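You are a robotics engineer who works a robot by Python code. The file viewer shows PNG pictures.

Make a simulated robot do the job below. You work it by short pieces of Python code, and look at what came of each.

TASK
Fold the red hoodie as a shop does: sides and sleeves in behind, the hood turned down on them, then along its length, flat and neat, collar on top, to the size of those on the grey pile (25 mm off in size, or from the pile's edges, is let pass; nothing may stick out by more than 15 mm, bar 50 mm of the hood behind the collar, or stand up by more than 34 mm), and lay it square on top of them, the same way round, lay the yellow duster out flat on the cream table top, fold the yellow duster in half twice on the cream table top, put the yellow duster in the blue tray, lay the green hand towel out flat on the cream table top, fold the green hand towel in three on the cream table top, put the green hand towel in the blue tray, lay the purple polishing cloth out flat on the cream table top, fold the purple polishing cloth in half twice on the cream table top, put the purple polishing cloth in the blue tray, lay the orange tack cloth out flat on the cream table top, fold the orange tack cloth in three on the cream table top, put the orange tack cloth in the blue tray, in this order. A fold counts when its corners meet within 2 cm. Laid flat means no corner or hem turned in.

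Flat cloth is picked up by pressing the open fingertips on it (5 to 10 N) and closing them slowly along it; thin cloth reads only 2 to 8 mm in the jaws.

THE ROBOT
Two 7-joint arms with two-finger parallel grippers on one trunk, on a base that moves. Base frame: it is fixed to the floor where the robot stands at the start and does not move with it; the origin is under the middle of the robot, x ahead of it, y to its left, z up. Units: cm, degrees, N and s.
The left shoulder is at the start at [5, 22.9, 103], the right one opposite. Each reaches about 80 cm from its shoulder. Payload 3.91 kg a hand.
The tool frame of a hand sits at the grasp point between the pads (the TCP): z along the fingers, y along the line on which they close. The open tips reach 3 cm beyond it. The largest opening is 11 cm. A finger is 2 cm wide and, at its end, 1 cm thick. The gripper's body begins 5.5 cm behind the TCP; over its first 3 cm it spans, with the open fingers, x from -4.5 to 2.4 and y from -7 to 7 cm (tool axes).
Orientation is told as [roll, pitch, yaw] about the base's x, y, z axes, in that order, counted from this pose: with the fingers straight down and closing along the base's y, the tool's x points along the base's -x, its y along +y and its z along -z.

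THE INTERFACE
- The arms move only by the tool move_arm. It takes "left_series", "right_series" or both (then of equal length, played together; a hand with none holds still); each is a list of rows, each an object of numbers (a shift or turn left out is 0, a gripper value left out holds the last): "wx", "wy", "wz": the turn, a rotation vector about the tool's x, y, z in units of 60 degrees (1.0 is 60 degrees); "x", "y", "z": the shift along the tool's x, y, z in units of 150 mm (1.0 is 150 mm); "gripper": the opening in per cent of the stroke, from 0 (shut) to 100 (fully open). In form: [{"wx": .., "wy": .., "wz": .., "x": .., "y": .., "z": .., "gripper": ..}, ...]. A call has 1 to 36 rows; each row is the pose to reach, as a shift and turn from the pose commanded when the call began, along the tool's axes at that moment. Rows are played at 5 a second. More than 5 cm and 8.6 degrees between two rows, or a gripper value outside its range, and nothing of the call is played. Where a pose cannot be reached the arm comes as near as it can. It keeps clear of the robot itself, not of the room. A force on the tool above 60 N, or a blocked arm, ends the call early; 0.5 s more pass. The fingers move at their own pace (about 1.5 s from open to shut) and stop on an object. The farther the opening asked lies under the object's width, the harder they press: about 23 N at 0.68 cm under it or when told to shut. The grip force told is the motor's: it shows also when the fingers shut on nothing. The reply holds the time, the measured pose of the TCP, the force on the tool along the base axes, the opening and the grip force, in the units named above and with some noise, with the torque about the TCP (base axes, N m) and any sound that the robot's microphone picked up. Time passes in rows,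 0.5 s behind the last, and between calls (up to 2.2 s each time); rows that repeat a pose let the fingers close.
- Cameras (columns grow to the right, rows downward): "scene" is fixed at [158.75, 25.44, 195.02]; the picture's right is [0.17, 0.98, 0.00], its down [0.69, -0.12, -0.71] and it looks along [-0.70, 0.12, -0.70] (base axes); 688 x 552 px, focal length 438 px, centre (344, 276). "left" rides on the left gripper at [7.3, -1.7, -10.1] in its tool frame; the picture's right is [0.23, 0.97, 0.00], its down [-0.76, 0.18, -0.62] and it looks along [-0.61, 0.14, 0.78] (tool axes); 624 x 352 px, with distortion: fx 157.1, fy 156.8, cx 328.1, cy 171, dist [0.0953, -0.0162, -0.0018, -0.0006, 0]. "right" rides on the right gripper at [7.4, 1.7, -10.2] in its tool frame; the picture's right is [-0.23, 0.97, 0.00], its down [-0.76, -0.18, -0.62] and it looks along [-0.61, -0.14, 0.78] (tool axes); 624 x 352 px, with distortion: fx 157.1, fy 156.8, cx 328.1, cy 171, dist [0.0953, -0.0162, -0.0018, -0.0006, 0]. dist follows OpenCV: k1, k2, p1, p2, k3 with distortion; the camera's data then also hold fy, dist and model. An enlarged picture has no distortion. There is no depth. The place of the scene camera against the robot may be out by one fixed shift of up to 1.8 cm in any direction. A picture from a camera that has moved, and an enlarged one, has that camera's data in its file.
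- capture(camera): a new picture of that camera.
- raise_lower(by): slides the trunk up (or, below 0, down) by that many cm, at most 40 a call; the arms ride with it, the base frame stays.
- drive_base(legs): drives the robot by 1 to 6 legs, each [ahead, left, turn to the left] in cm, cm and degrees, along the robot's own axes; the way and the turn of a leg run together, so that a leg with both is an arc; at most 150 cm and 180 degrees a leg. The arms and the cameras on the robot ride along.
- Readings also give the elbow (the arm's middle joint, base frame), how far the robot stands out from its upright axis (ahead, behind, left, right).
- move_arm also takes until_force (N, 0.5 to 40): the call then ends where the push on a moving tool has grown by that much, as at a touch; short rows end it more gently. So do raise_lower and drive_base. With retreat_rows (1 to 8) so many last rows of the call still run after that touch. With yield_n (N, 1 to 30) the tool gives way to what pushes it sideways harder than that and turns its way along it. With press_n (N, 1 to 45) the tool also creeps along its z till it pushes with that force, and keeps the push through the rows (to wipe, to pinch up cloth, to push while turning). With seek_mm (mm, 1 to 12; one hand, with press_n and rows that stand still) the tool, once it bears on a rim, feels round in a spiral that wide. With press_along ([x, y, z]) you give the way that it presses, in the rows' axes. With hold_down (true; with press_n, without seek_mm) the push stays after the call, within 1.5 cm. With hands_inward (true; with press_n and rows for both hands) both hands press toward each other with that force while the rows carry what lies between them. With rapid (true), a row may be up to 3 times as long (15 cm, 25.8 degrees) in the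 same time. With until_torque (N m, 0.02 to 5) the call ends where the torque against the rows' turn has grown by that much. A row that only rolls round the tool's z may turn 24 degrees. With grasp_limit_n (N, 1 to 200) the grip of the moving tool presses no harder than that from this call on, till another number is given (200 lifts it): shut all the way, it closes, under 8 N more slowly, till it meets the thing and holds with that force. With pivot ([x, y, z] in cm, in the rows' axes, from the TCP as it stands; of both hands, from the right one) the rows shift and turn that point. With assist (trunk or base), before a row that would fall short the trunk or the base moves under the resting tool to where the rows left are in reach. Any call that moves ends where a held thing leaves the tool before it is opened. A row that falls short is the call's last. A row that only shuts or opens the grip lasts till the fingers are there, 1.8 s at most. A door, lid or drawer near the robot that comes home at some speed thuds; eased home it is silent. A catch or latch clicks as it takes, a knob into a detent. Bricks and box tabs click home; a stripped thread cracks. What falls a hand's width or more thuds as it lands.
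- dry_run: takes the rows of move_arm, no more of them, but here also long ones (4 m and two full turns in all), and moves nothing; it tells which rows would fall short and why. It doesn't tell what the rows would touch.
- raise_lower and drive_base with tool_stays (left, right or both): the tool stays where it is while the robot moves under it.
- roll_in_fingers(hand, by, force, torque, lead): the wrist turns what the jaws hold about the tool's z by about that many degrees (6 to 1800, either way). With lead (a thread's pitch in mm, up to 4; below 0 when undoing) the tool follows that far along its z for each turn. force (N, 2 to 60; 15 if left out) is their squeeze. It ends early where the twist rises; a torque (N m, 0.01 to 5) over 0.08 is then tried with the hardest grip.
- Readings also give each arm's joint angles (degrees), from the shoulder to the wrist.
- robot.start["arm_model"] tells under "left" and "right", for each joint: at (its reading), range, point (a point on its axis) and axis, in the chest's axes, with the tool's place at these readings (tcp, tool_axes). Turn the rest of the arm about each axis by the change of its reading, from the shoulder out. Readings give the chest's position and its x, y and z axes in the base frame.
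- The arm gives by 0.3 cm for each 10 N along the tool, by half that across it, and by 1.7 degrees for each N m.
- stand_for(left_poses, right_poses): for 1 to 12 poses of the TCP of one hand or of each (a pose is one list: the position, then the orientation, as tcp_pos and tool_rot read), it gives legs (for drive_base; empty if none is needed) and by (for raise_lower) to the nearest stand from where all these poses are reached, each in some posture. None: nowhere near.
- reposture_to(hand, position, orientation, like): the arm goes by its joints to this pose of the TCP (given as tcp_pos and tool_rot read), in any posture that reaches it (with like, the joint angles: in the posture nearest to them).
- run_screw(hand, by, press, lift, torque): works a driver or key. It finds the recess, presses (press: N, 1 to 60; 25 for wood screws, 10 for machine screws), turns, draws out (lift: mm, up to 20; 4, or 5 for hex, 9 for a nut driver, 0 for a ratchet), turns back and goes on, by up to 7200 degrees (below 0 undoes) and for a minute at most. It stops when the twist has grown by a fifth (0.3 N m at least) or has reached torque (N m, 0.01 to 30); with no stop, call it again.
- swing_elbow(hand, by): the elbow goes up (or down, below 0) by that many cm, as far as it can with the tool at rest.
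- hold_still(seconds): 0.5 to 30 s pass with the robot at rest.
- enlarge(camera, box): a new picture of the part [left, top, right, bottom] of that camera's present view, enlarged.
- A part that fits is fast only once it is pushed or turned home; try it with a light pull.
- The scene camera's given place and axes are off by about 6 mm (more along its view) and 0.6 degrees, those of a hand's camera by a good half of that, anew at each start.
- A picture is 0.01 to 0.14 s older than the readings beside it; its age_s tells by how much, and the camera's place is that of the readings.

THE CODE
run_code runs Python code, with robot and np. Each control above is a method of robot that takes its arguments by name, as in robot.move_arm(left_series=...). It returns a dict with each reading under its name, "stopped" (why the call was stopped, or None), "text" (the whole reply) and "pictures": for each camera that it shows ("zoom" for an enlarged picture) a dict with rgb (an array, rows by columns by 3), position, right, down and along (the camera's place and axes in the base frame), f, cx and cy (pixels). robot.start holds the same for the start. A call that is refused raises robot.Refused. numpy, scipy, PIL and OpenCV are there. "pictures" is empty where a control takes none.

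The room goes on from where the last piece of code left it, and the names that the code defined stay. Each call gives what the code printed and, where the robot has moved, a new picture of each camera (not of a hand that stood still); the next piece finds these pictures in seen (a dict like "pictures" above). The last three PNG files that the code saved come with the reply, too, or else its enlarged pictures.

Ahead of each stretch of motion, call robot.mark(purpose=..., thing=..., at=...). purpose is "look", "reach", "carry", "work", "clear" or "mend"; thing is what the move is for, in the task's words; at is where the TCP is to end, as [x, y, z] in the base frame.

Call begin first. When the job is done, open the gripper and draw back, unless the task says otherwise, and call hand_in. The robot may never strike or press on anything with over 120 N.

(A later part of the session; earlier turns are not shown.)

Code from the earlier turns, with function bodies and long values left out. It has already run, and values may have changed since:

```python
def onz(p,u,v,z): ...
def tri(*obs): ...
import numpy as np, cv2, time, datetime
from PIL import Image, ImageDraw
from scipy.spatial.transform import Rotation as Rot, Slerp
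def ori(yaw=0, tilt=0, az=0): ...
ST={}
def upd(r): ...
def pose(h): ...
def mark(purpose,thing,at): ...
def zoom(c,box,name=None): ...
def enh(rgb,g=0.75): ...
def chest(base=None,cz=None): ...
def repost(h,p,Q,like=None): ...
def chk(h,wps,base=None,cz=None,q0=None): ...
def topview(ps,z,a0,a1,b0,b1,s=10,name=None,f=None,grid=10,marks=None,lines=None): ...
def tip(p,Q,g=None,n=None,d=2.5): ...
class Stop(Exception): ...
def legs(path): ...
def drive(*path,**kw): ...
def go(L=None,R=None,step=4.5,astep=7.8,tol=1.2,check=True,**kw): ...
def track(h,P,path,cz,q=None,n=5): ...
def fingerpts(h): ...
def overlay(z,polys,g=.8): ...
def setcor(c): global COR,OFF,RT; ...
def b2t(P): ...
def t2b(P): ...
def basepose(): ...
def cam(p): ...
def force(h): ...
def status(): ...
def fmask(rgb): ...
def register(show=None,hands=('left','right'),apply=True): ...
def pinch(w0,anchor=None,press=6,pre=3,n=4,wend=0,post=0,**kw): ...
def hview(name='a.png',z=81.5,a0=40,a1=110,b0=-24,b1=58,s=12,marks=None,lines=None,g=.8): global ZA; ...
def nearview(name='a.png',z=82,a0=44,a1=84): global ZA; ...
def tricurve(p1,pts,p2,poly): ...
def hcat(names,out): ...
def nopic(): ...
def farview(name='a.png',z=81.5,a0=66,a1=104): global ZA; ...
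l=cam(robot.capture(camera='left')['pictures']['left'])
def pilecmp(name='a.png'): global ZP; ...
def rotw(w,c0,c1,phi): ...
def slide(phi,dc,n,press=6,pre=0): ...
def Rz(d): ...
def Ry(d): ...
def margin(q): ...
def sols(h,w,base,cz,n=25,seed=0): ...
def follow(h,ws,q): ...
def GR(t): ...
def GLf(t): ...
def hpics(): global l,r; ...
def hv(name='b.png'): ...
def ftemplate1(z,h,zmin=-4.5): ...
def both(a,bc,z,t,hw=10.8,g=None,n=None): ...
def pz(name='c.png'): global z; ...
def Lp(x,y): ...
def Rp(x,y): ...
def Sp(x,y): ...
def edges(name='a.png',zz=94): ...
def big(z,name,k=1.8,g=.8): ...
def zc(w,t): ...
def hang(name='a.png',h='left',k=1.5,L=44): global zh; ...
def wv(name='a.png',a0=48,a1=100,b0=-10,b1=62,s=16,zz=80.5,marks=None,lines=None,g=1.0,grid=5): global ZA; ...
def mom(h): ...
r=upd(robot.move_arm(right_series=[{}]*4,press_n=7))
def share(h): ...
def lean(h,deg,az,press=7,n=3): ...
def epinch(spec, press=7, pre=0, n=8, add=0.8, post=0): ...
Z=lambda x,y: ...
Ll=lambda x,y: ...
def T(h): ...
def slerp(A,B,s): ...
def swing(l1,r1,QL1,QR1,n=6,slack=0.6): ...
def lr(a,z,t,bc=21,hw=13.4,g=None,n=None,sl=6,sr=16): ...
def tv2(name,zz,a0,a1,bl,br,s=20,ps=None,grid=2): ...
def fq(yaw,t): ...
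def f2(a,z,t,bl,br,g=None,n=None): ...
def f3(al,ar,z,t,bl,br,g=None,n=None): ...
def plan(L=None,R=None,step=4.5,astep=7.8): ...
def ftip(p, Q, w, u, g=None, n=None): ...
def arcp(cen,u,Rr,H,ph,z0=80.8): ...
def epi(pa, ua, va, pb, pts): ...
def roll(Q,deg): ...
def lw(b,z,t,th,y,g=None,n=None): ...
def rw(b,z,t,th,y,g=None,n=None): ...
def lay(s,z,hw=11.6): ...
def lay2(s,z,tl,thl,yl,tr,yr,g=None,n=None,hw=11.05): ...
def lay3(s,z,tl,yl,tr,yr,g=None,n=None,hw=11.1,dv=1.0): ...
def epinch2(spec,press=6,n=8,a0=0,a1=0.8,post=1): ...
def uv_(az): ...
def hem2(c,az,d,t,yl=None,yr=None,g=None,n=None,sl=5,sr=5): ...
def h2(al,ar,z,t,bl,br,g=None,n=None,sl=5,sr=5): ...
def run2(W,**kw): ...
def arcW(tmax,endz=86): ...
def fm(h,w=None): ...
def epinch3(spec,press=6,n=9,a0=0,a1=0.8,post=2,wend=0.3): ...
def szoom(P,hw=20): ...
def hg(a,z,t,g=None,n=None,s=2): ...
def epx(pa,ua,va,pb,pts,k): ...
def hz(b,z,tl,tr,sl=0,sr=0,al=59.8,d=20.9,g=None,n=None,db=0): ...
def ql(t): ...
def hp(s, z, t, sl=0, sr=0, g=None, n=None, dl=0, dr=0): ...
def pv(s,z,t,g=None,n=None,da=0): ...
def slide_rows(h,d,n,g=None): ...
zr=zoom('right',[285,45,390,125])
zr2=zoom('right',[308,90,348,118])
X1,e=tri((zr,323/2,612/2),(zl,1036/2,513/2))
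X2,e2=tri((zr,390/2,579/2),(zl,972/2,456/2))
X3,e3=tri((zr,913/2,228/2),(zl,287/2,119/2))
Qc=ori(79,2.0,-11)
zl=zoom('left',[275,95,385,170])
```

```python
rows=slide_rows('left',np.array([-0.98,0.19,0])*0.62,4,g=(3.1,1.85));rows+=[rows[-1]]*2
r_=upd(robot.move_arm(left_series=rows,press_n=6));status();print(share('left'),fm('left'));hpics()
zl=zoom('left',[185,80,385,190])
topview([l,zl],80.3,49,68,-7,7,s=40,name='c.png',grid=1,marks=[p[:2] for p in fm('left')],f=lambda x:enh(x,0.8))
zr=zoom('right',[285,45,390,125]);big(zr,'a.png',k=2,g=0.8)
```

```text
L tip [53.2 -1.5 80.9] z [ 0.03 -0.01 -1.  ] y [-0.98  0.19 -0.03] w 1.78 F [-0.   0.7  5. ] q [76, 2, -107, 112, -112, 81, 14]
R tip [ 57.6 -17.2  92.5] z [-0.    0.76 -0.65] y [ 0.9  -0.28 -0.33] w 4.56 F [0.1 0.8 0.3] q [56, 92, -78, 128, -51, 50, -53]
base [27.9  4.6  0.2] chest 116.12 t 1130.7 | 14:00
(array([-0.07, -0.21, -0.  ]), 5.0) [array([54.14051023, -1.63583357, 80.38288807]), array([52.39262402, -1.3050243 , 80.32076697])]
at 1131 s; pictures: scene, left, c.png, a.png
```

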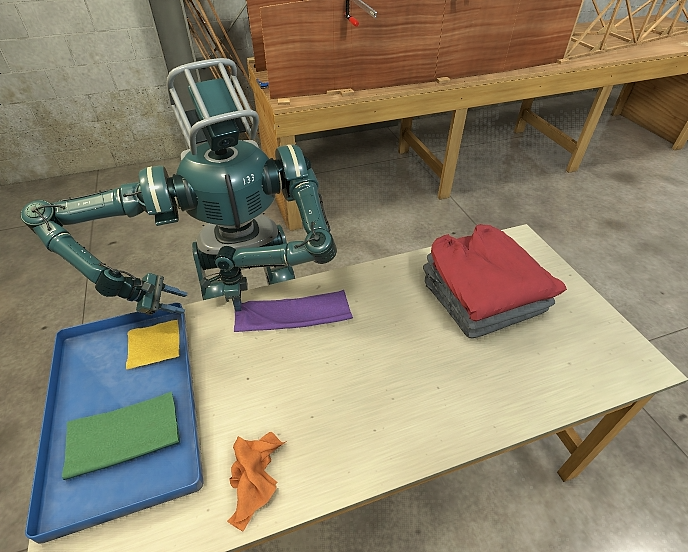

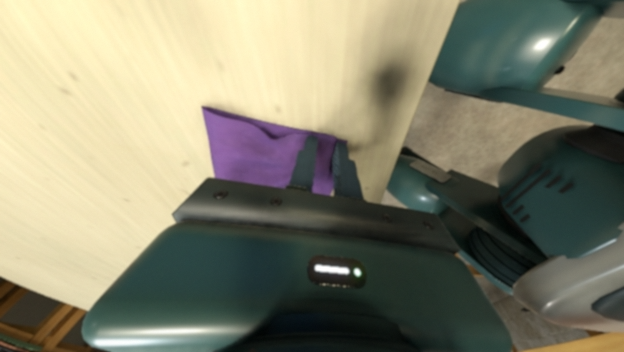

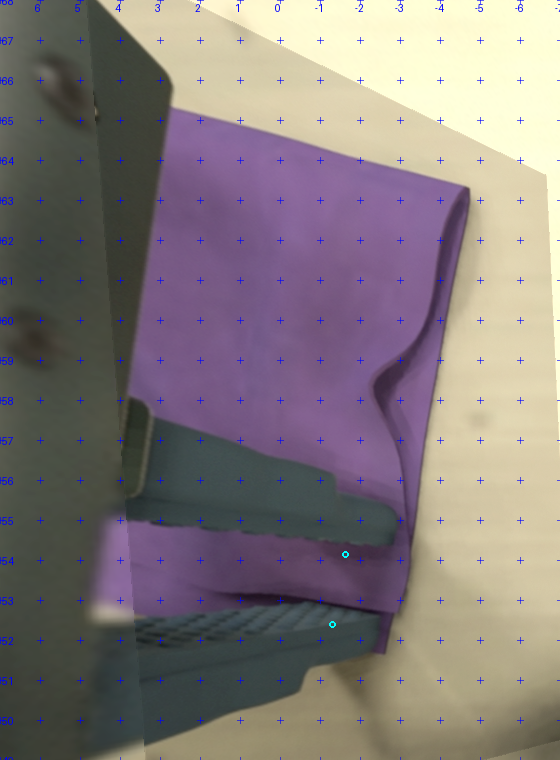

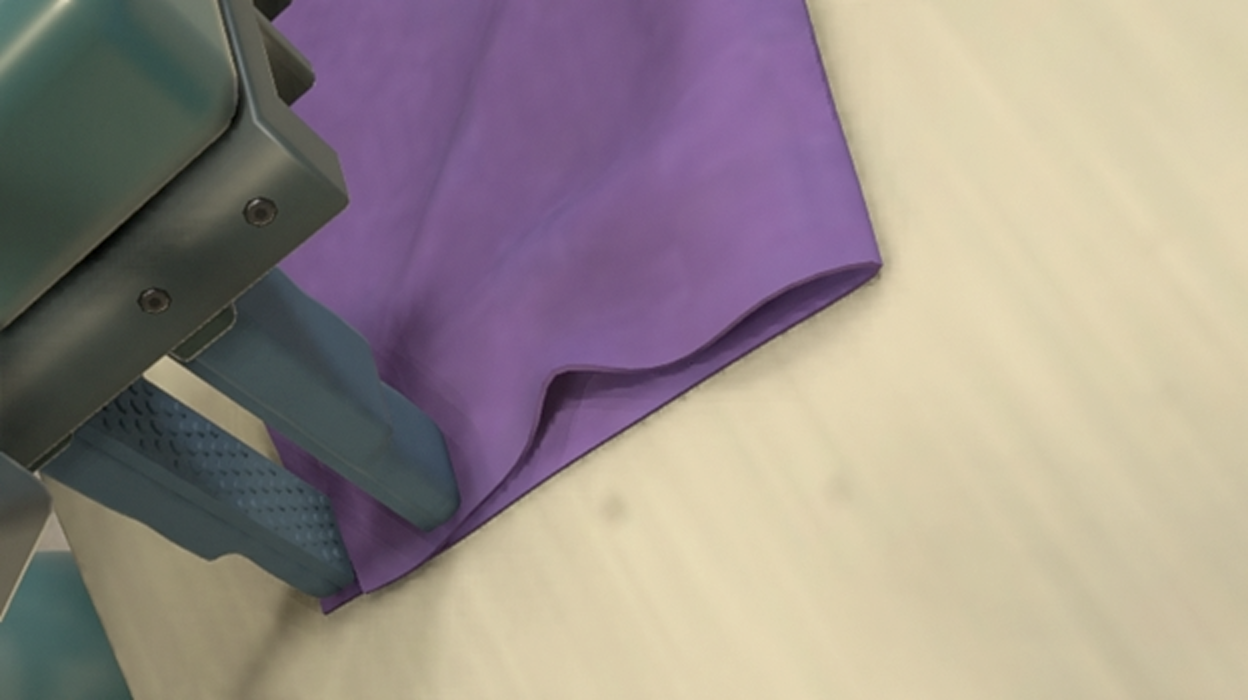

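```python
p,Q=pose('left');ax=np.array([np.sin(np.radians(-11)),-np.cos(np.radians(-11)),0]);w=Q.T@ax/60
rows=[dict(wx=float(w[0]*d),wy=float(w[1]*d),wz=float(w[2]*d)) for d in (5,10,15,15)]
r_=upd(robot.move_arm(left_series=rows,press_n=3,pivot=[0,1.8,3]));status();print(share('left'),fm('left'));hpics()
zl=zoom('left',[165,60,385,190])
topview([l,zl],80.3,49,68,-7,7,s=40,name='c.png',grid=1,marks=[p[:2] for p in fm('left')],f=lambda x:enh(x,0.8))
zr=zoom('right',[285,45,390,125]);big(zr,'a.png',k=2,g=0.8)
```

```text
L tip [53.1 -1.5 81.2] z [ 0.28 -0.06 -0.96] y [-0.94  0.18 -0.29] w 1.78 F [ 0.8 -1.1  5.6] q [77, -2, -112, 120, -127, 86, 28]
R tip [ 57.6 -17.2  92.5] z [-0.    0.76 -0.65] y [ 0.9  -0.28 -0.33] w 4.56 F [-0.3 -0.3 -0.8] q [56, 92, -78, 128, -51, 50, -53]
base [27.9  4.6  0.2] chest 116.12 t 1132.3 | 14:01
(array([-2.58,  1.19, -0.83]), 5.1) [array([54.06623048, -1.68642314, 80.97528379]), array([52.39343553, -1.36165907, 80.46080797])]
at 1132 s; pictures: scene, left, c.png, a.png
```

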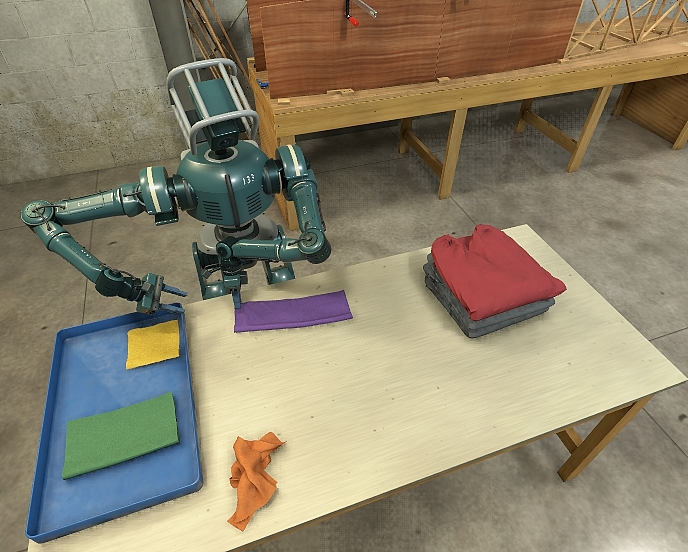

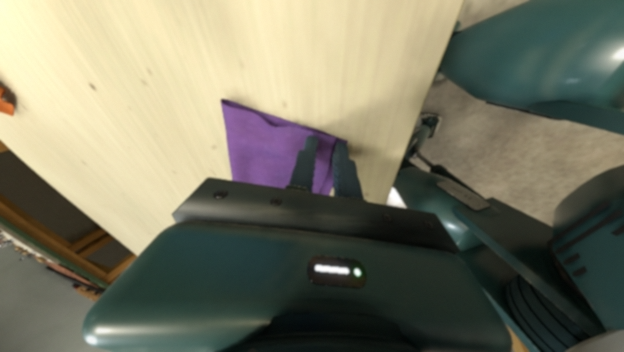

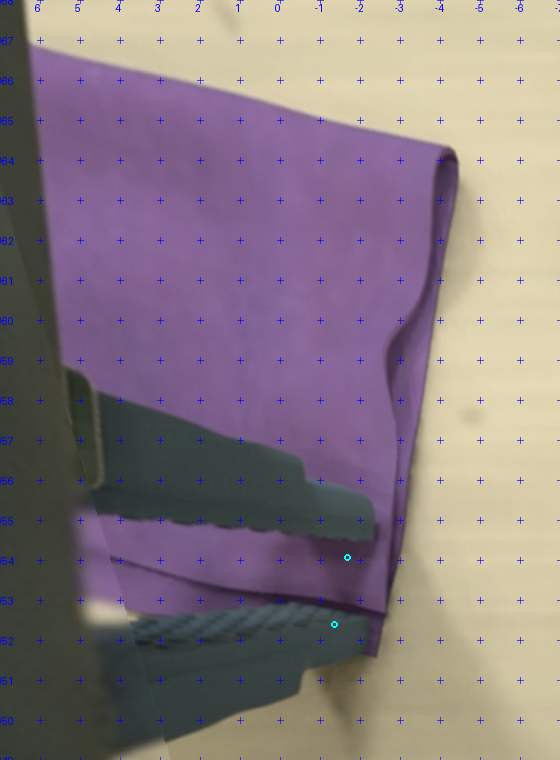

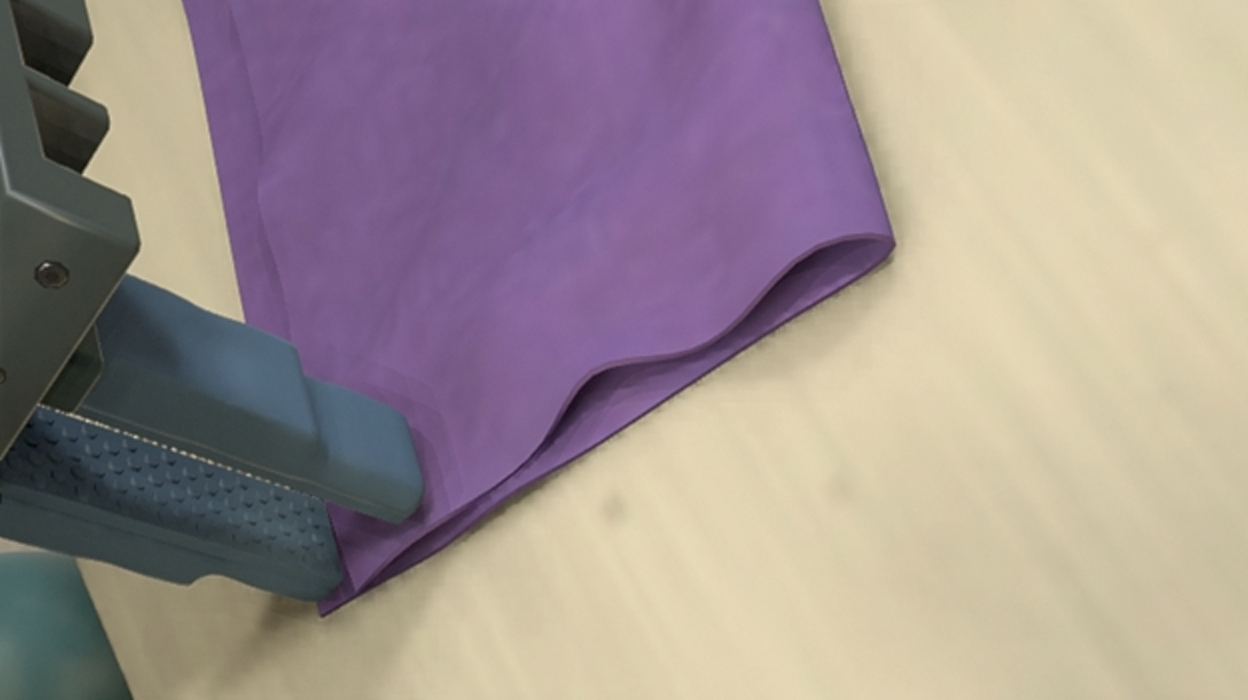

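```python
mark('reach','purple polishing cloth',[63.5,-2.8,83])
pl=T('left');Q0=pose('left')[1];Qf=ori(78,2.9,168)
go(L=[tip(pl+[-0.2,0,1.8],Q0,1.8),tip((56,-2,85),ori(79,6,-11),3.5),tip((62,-2.6,84.5),Qf,4.4),tip((63.5,-2.8,83),Qf,4.4)]);status();hpics()
zl=zoom('left',[255,85,445,195])
topview([l,zl],80.5,49,69,-8,6,s=40,name='c.png',grid=1,marks=[p[:2] for p in fm('left')],f=lambda x:enh(x,0.8));print(fm('left'))
zr=zoom('right',[285,45,390,125]);big(zr,'a.png',k=2,g=0.8)
```

```text
L tip [63.5 -2.7 83. ] z [-0.05  0.01 -1.  ] y [-0.98  0.21  0.05] w 4.39 F [-0.  -0.2 -0.3] q [79, 3, -100, 92, -99, 81, -11]
R tip [ 57.6 -17.3  92.5] z [-0.    0.76 -0.65] y [ 0.9  -0.28 -0.33] w 4.56 F [0.1 0.6 0.3] q [56, 92, -78, 128, -51, 50, -53]
base [27.9  4.6  0.2] chest 116.12 t 1133.9 | 14:02
[array([65.58652786, -3.12098452, 82.40279516]), array([61.29831324, -2.20775631, 82.62489783])]
at 1134 s; pictures: scene, left, c.png, a.png
```

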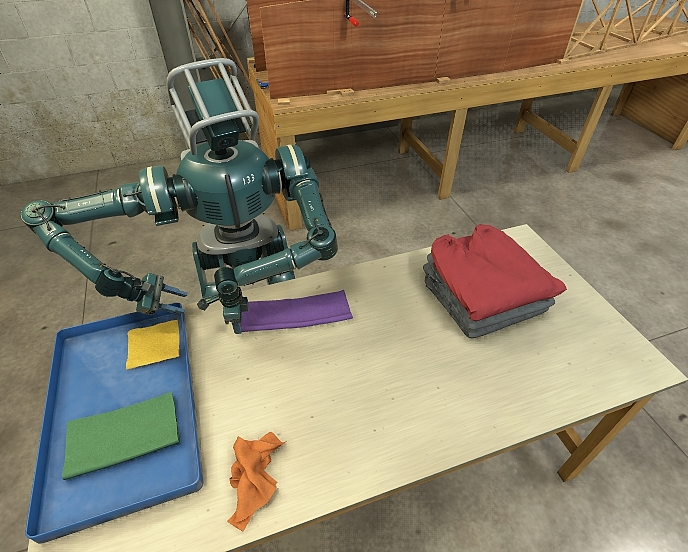

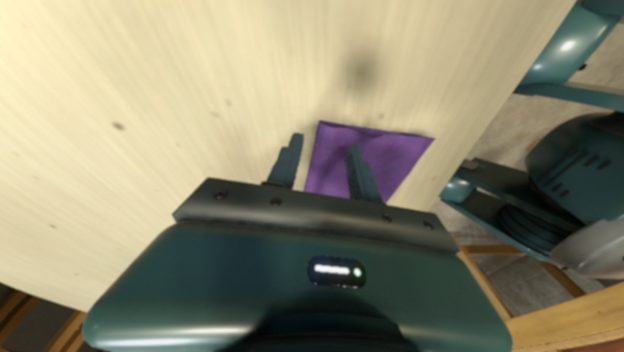

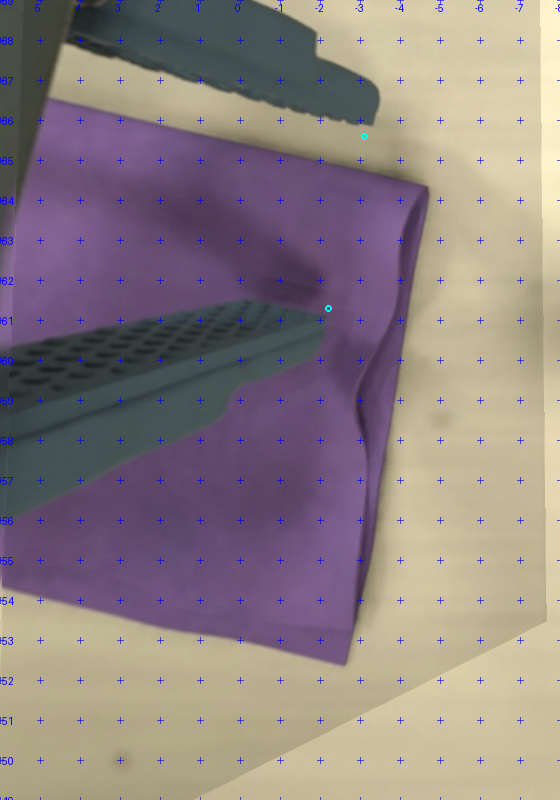

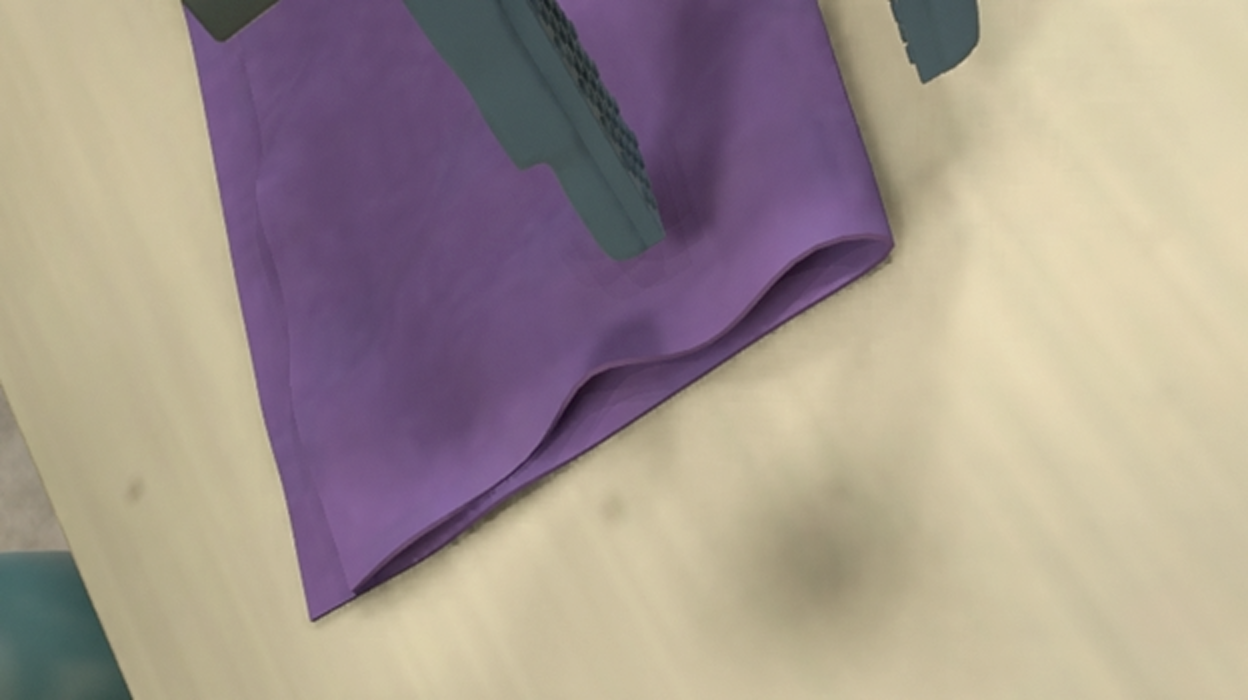

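```python
go(L=[tip((63.9,-2.8,81.0),Qf,4.4)],step=1.2)
r_=upd(robot.move_arm(left_series=[{}]*4,press_n=6));status();print(share('left'),fm('left'))
zr=zoom('right',[285,45,390,125]);big(zr,'a.png',k=2,g=0.8)
```

```text
L tip [64.  -2.8 80.8] z [-0.04  0.01 -1.  ] y [-0.98  0.21  0.05] w 4.4 F [0.8 0.8 6.6] q [77, 2, -101, 90, -101, 79, -12]
R tip [ 57.6 -17.2  92.5] z [-0.    0.76 -0.65] y [ 0.9  -0.28 -0.33] w 4.56 F [ 0.8 -0.6  0.1] q [56, 92, -78, 128, -51, 50, -53]
base [27.9  4.6  0.2] chest 116.13 t 1135.7 | 14:02
(array([ 0.11, -0.11, -0.01]), 6.6) [array([66.12089137, -3.28312028, 80.15329443]), array([61.82022784, -2.37512566, 80.35289128])]
at 1136 s; pictures: scene, left, a.png
```

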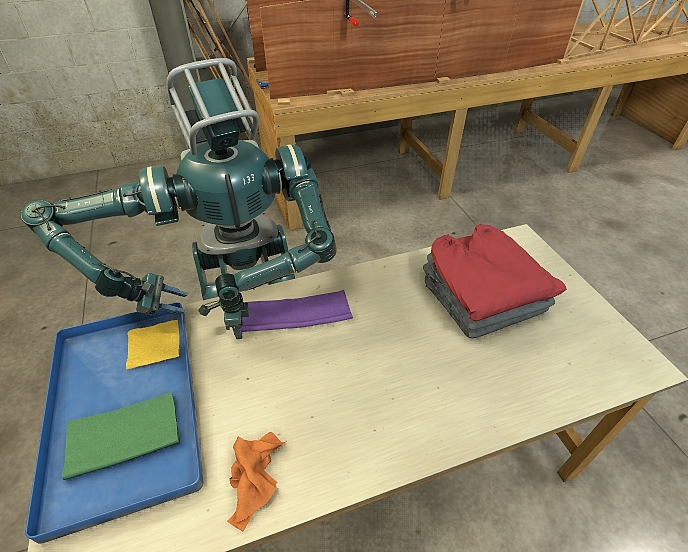

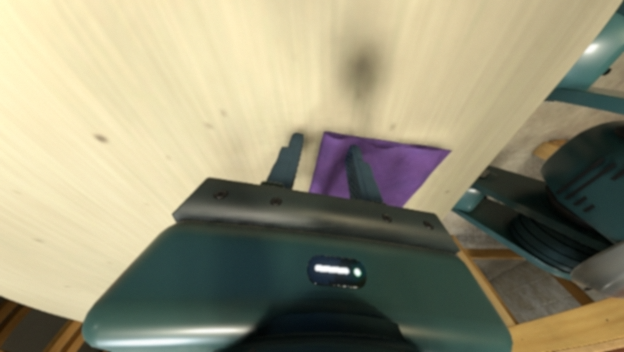

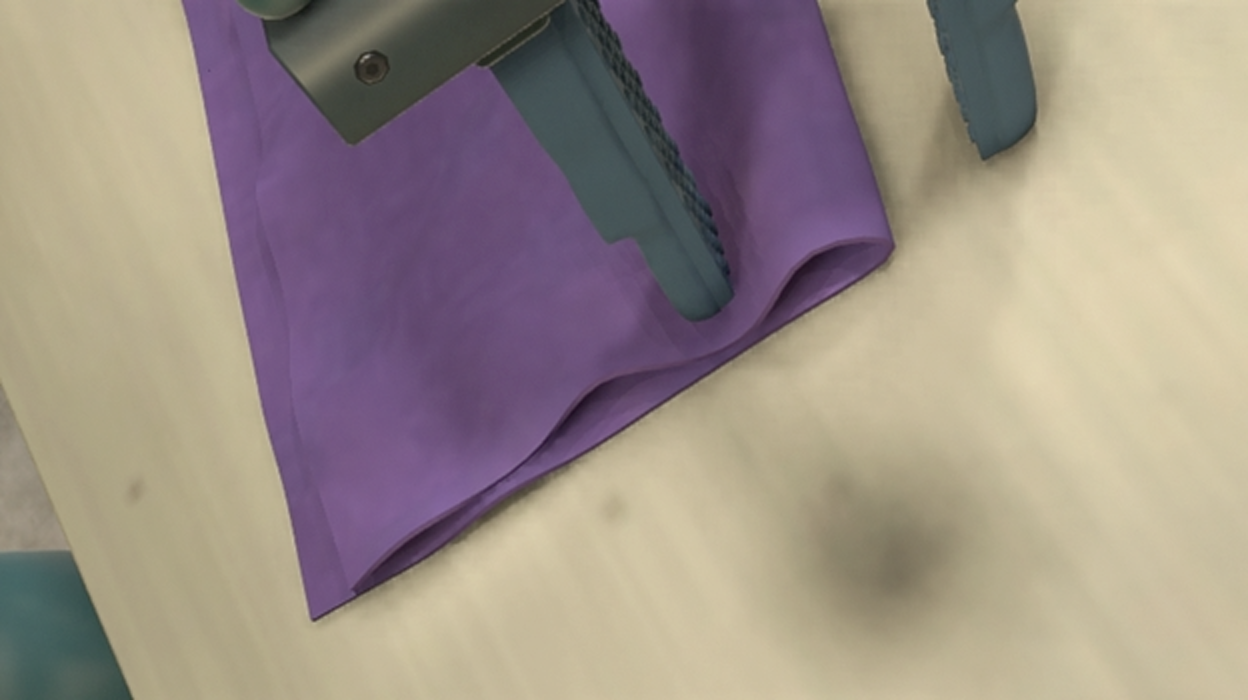

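```python
def epinch4(spec,press=6,n=9,a1=0.8,post=2,wend=0.3,wfin=0.0):
    a={}
    for h,(w,u) in spec.items():
        p,Q=pose(h);u=np.asarray(u,float);u=u/np.linalg.norm(u);ax=np.array([u[1],-u[0],0]);rows=[]
        for x in list(np.linspace(w,wfin,n+1)[1:])+[wfin]*post:
            s=min(1,(w-x)/(w-wend));an=a1*s
            Rr=Rot.from_rotvec(ax*np.radians(an)).as_matrix()
            comp=3*Q[:,2]-Rr@(3*Q[:,2]);comp[2]=0
            d=Q.T@(u*(w-max(x,wend))/2+comp)/15;wv_=Q.T@ax*an/60
            rows.append(dict(gripper=float(x/11*100),x=float(d[0]),y=float(d[1]),z=float(d[2]),wx=float(wv_[0]),wy=float(wv_[1]),wz=float(wv_[2])))
        a[h+'_series']=rows
    return upd(robot.move_arm(**a,press_n=press))
mark('work','purple polishing cloth',[62,-2.4,83])
r_=epinch4({'left':(4.4,[-0.98,0.21,0])},press=6.5,n=10,a1=2.6,post=2,wend=0.4,wfin=0.12);status();print(share('left'),ST.get('left_grip force'),[k for k in ST if 'left' in k])
zr=zoom('right',[285,45,390,125]);big(zr,'a.png',k=2,g=0.8)
zl=zoom('left',[275,95,385,170]);big(zl,'b.png',k=2,g=0.8)
```

```text
L tip [62.2 -2.5 80.8] z [-0.09  0.02 -1.  ] y [-0.97  0.21  0.09] w 0.29 F [ 2.3 -0.2  6.3] q [76, 2, -101, 92, -99, 80, -11]
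R tip [ 57.6 -17.2  92.6] z [-0.    0.76 -0.65] y [ 0.9  -0.28 -0.33] w 4.56 F [0.1 0.2 0.7] q [56, 92, -78, 128, -51, 50, -53]
base [27.9  4.6  0.2] chest 116.12 t 1138.5 | 14:02
(array([-0.65, -0.13,  0.06]), 6.5) None ['left_tcp_pos', 'left_tool_rot', 'left_ft_force', 'left_moment', 'left_width', 'left_finger_force', 'left_joint angles', 'left_elbow', 'trunk travel left (down, up)', 'left_mean force', "left joints allow a turn about the tool's z of", 'left hand out of reach, approached as far as the arm can', 'stopped in row 4 (left hand)', 'stopped in row 3 (left hand)']
at 1139 s; pictures: scene, left, a.png, b.png
```

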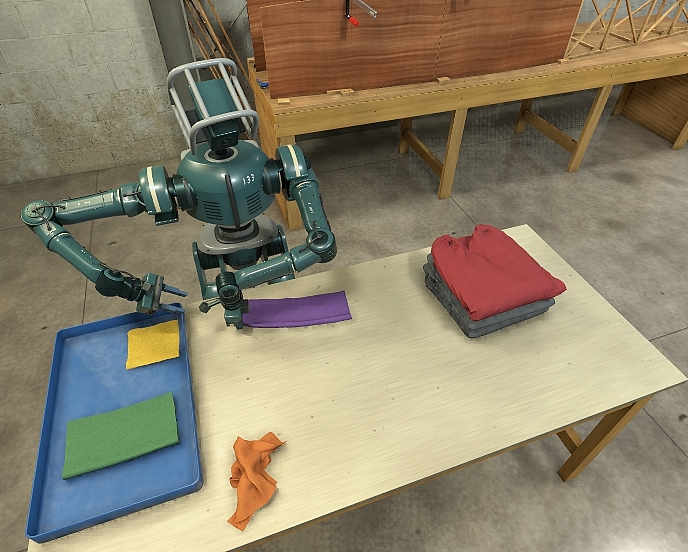

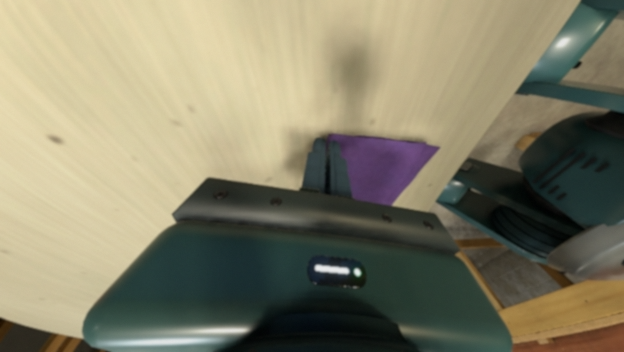

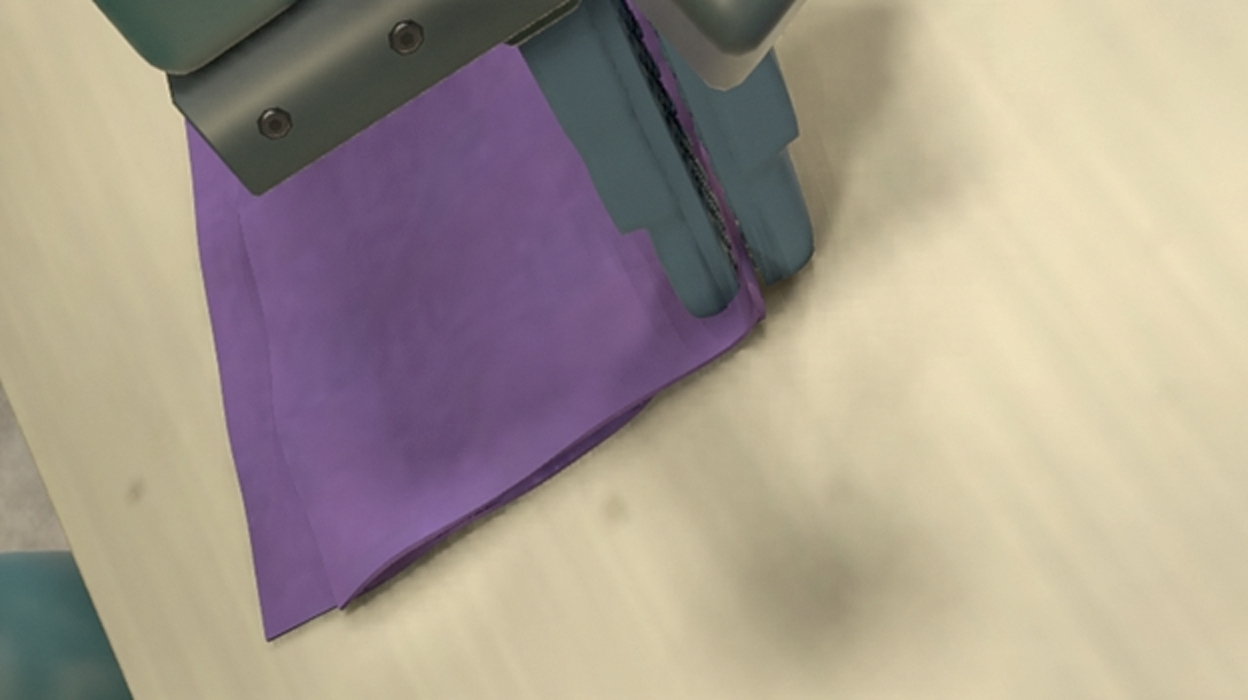

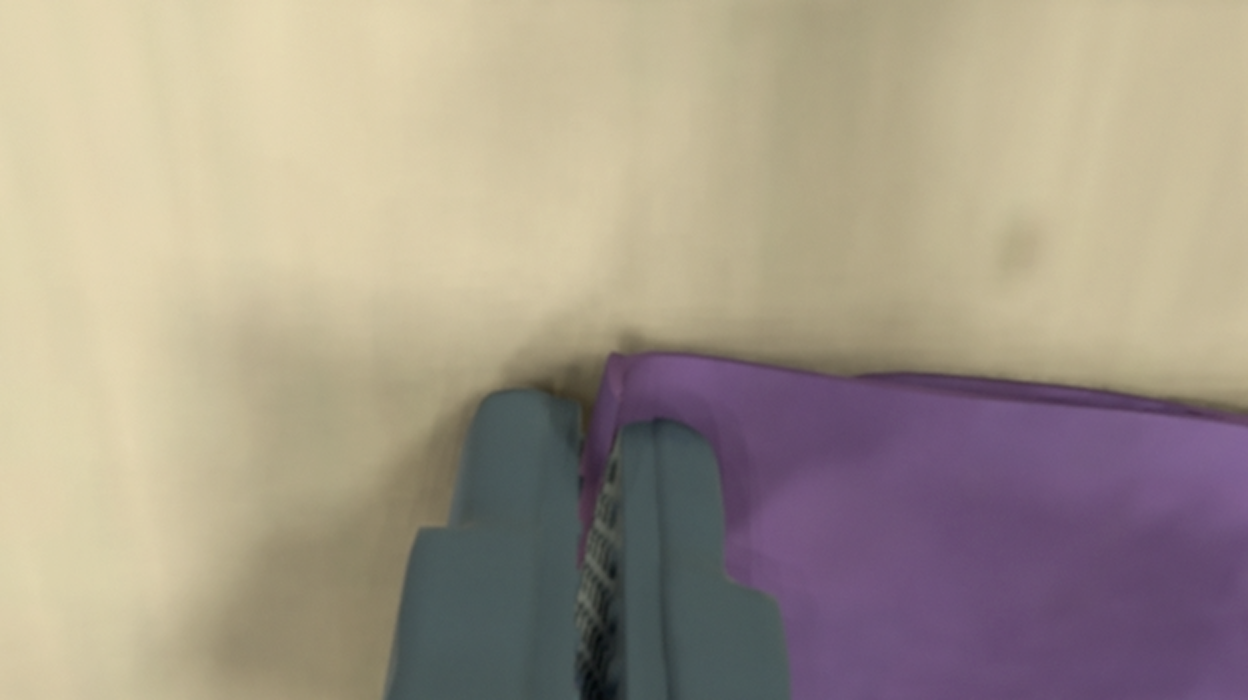

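```python
print(ST['left_finger_force'])
pl=T('left');Q0=pose('left')[1]
QL1=Ry(14)@ori(86,28,-90)
go(L=[tip(pl+[0,0,2],Q0,0.05),tip((63.5,-2.3,86.5),slerp(Q0,QL1,0.5),0.05),tip((64.5,-2,90.5),QL1,0.05)],step=2.5,astep=6);status();hpics()
zr=zoom('right',[255,10,405,130]);big(zr,'a.png',k=2,g=0.8)
z=szoom([62,8,84],hw=45);big(z,'b.png',k=1.6,g=0.7)
zl=zoom('left',[255,70,455,200]);big(zl,'c.png',k=2,g=0.8)
```

```text
23.0
L tip [64.3 -2.  90. ] z [-0.21 -0.47 -0.86] y [-0.98  0.06  0.21] w 0.24 F [0.5 0.2 0.4] q [73, 22, -84, 103, -87, 68, -15]
R tip [ 57.6 -17.3  92.5] z [ 0.    0.76 -0.65] y [ 0.9  -0.28 -0.33] w 4.56 F [ 0.4 -0.4 -0.2] q [56, 92, -78, 128, -51, 50, -53]
base [27.9  4.6  0.2] chest 116.12 t 1140.4 | 14:03
at 1141 s; pictures: scene, left, a.png, b.png, c.png
```

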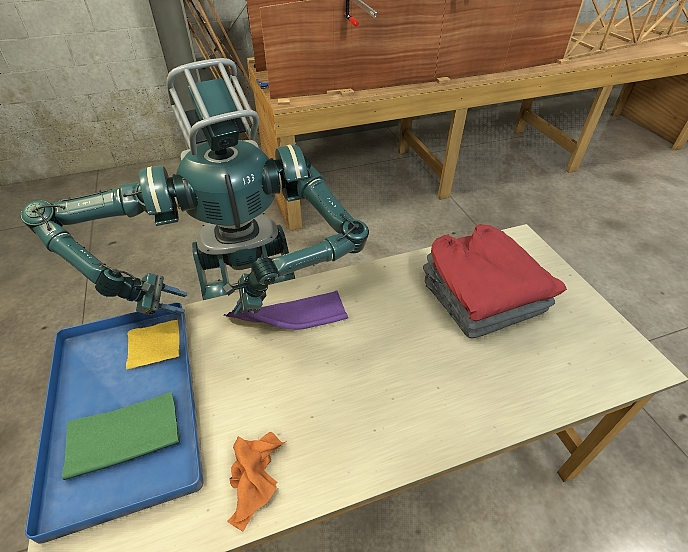

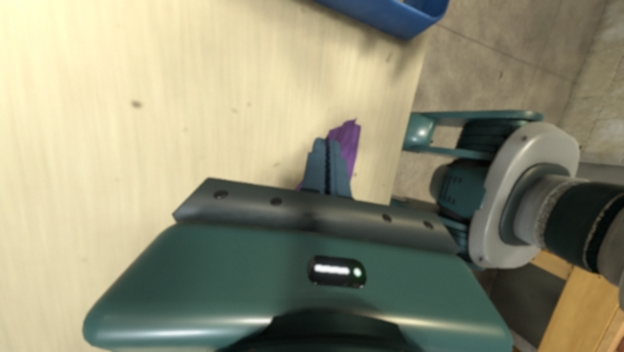

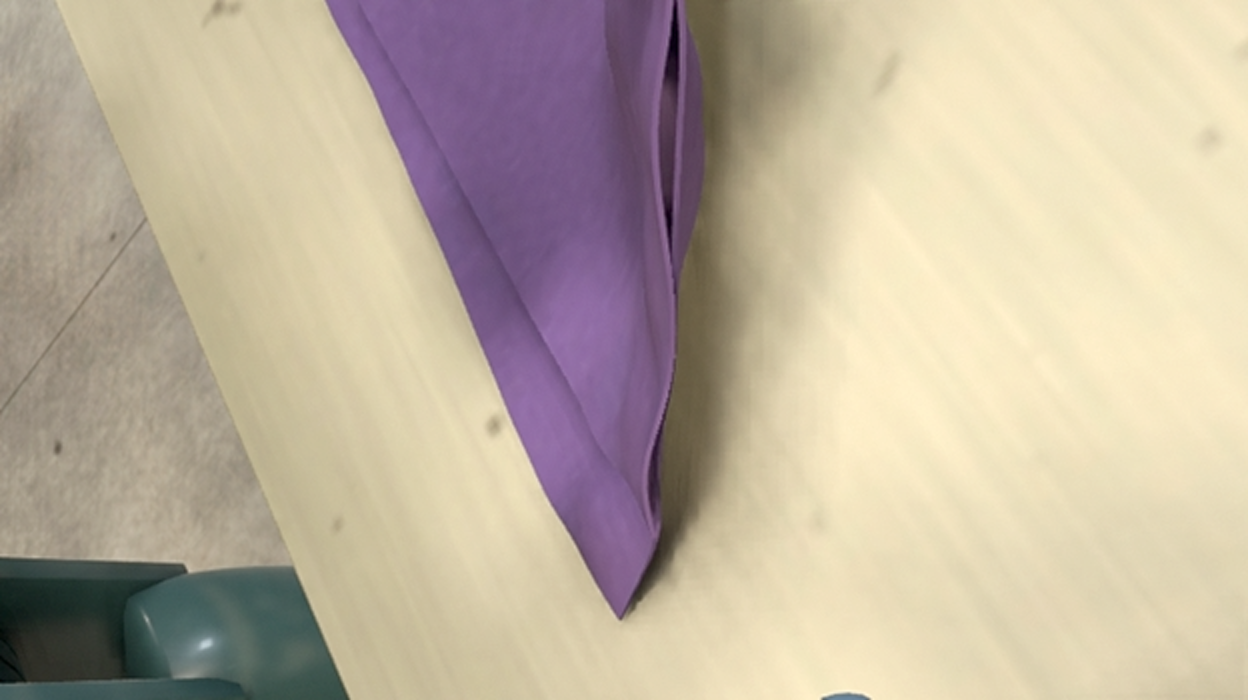

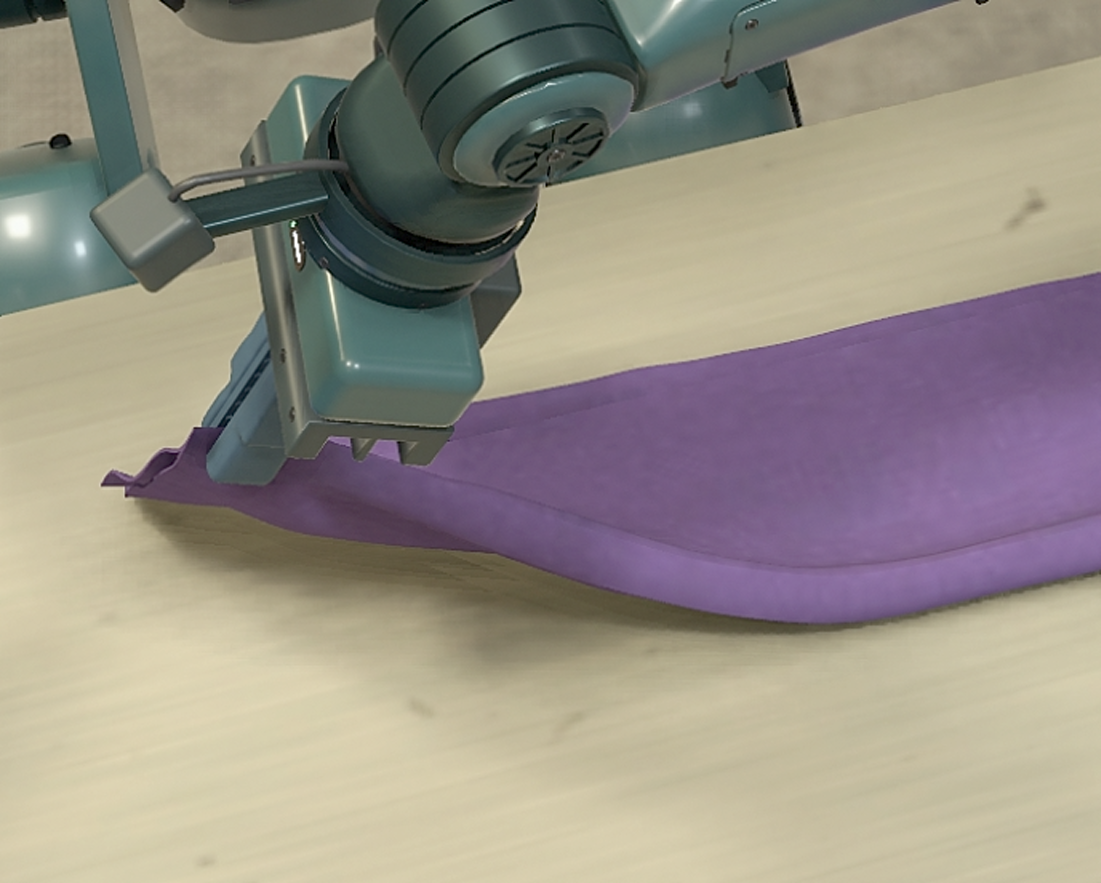

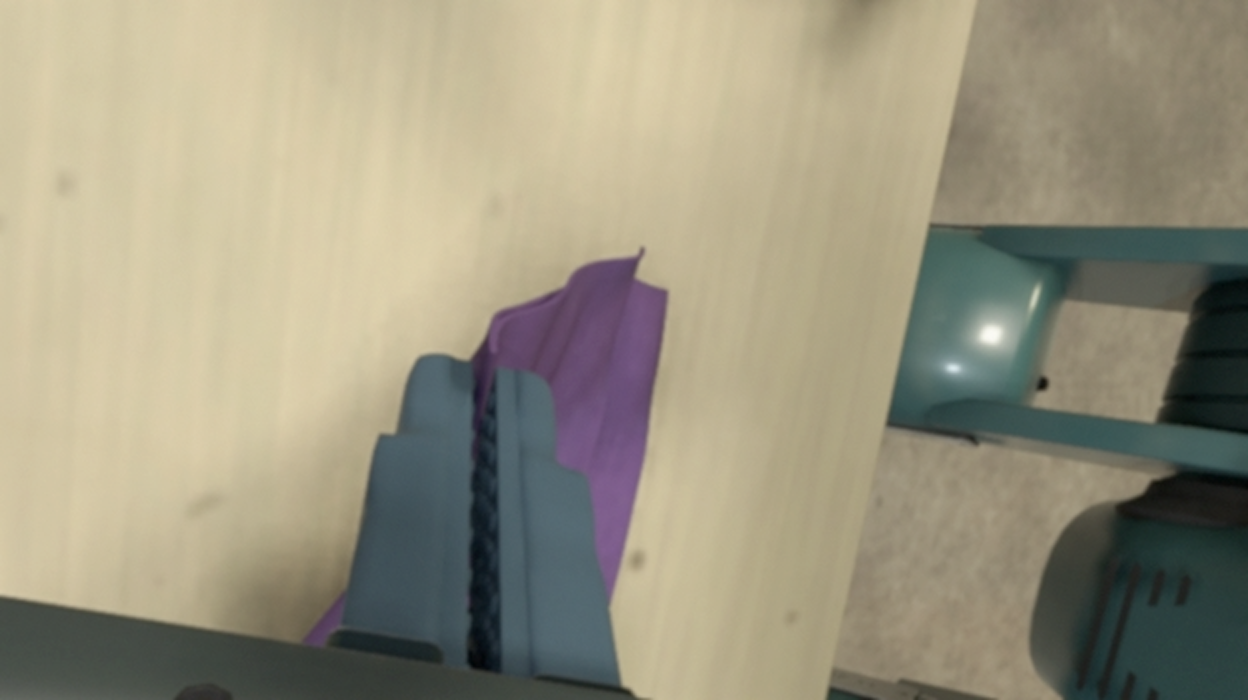

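```python
Xb,e=tri((zr,621/2,619/2),(zl,667/2,291/2),(z,127/1.6,497/1.6));print('bot',Xb.round(2),e)
Xt,e=tri((zr,657/2,540/2),(zl,644/2,247/2),(z,101/1.6,485/1.6));print('top',Xt.round(2),e)
print(tri((zr,657/2,540/2),(zl,644/2,247/2)),tri((zr,621/2,619/2),(zl,667/2,291/2)))
Xg,e=tri((zl,494/2,318/2),(z,193/1.6,429/1.6));print('near grip',Xg.round(2),e)
zr2=zoom('right',[290,0,400,70]);big(zr2,'a.png',k=2,g=0.8)
z2=szoom([62,-4,86],hw=12);big(z2,'b.png',k=1.6,g=0.7)
Image.fromarray(cv2.resize(enh(r['rgb'],0.8),None,fx=2,fy=2,interpolation=cv2.INTER_CUBIC)).save('c.png')
```

```text
bot [55.85 -6.28 79.79] [0.03, 0.17, 0.17]
top [58.27 -6.91 82.9 ] [0.24, 0.31, 0.36]
(array([58.26061916, -6.7370351 , 82.38851944]), [0.09, 0.09]) (array([55.79165546, -6.14016508, 79.60201677]), [0.04, 0.04])
near grip [65.37 -3.41 92.67] [0.08, 0.08]
at 1141 s; pictures: a.png, b.png, c.png
```

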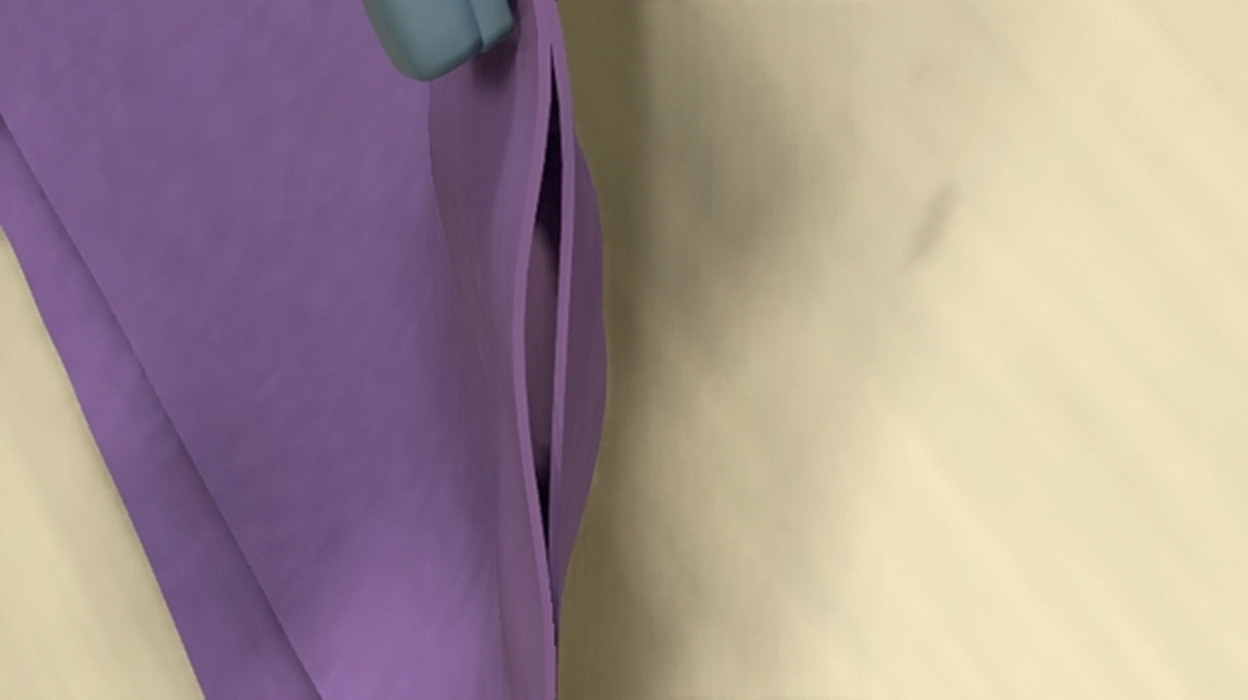

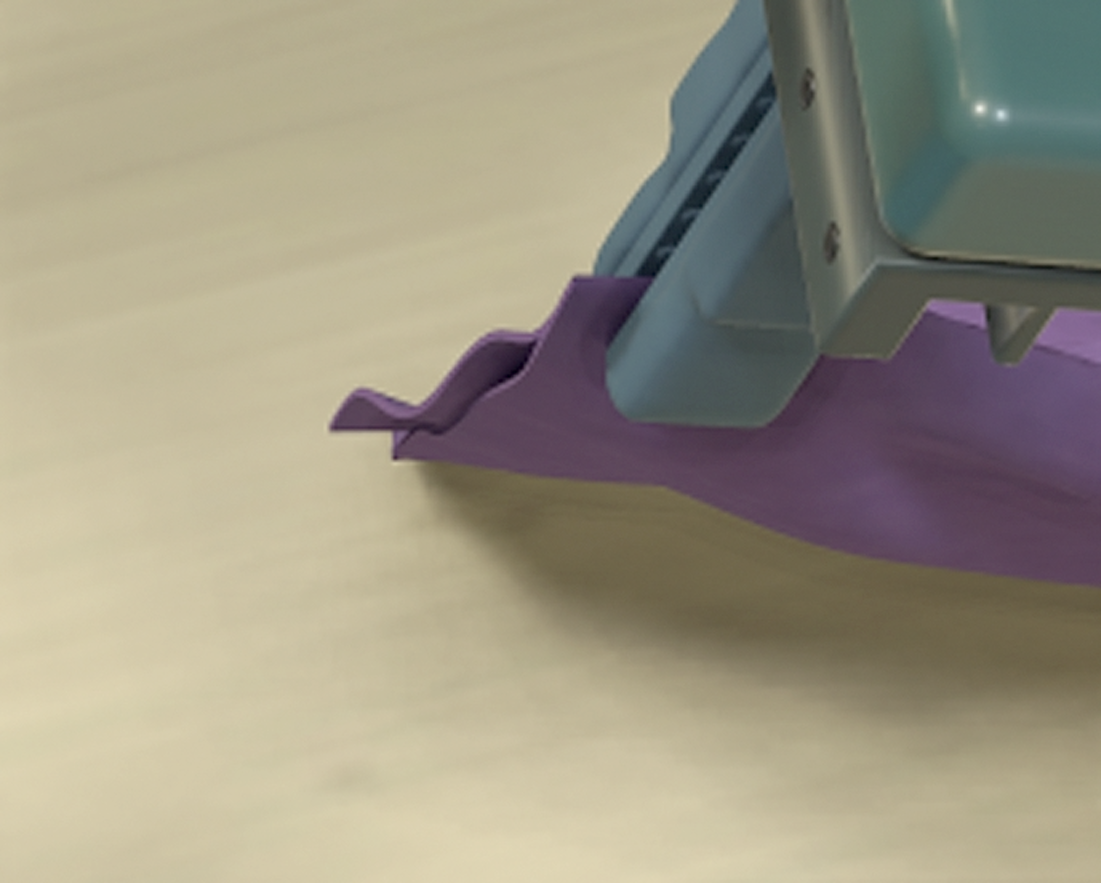

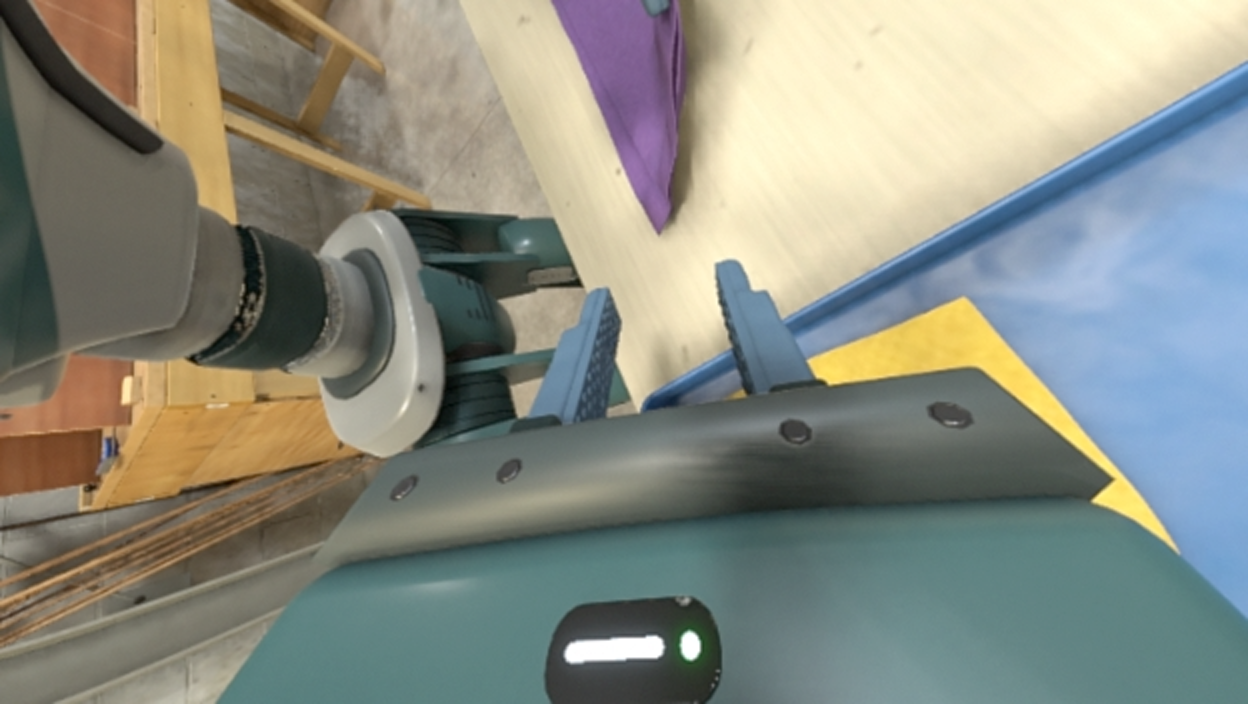

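```python
_=wv('a.png',46,80,-14,42,s=22,zz=80.4,g=0.7,grid=5)
topview([r,zr],80.3,48,68,-12,12,s=34,name='b.png',grid=2,f=lambda x:enh(x,0.8))
print(onz(zr,621/2,619/2,80.3),onz(zl,667/2,291/2,80.3))
```

```text
[56.00294228 -6.62144279 80.3       ] [56.13150549 -6.03108341 80.3       ]
at 1141 s; pictures: a.png, b.png
```

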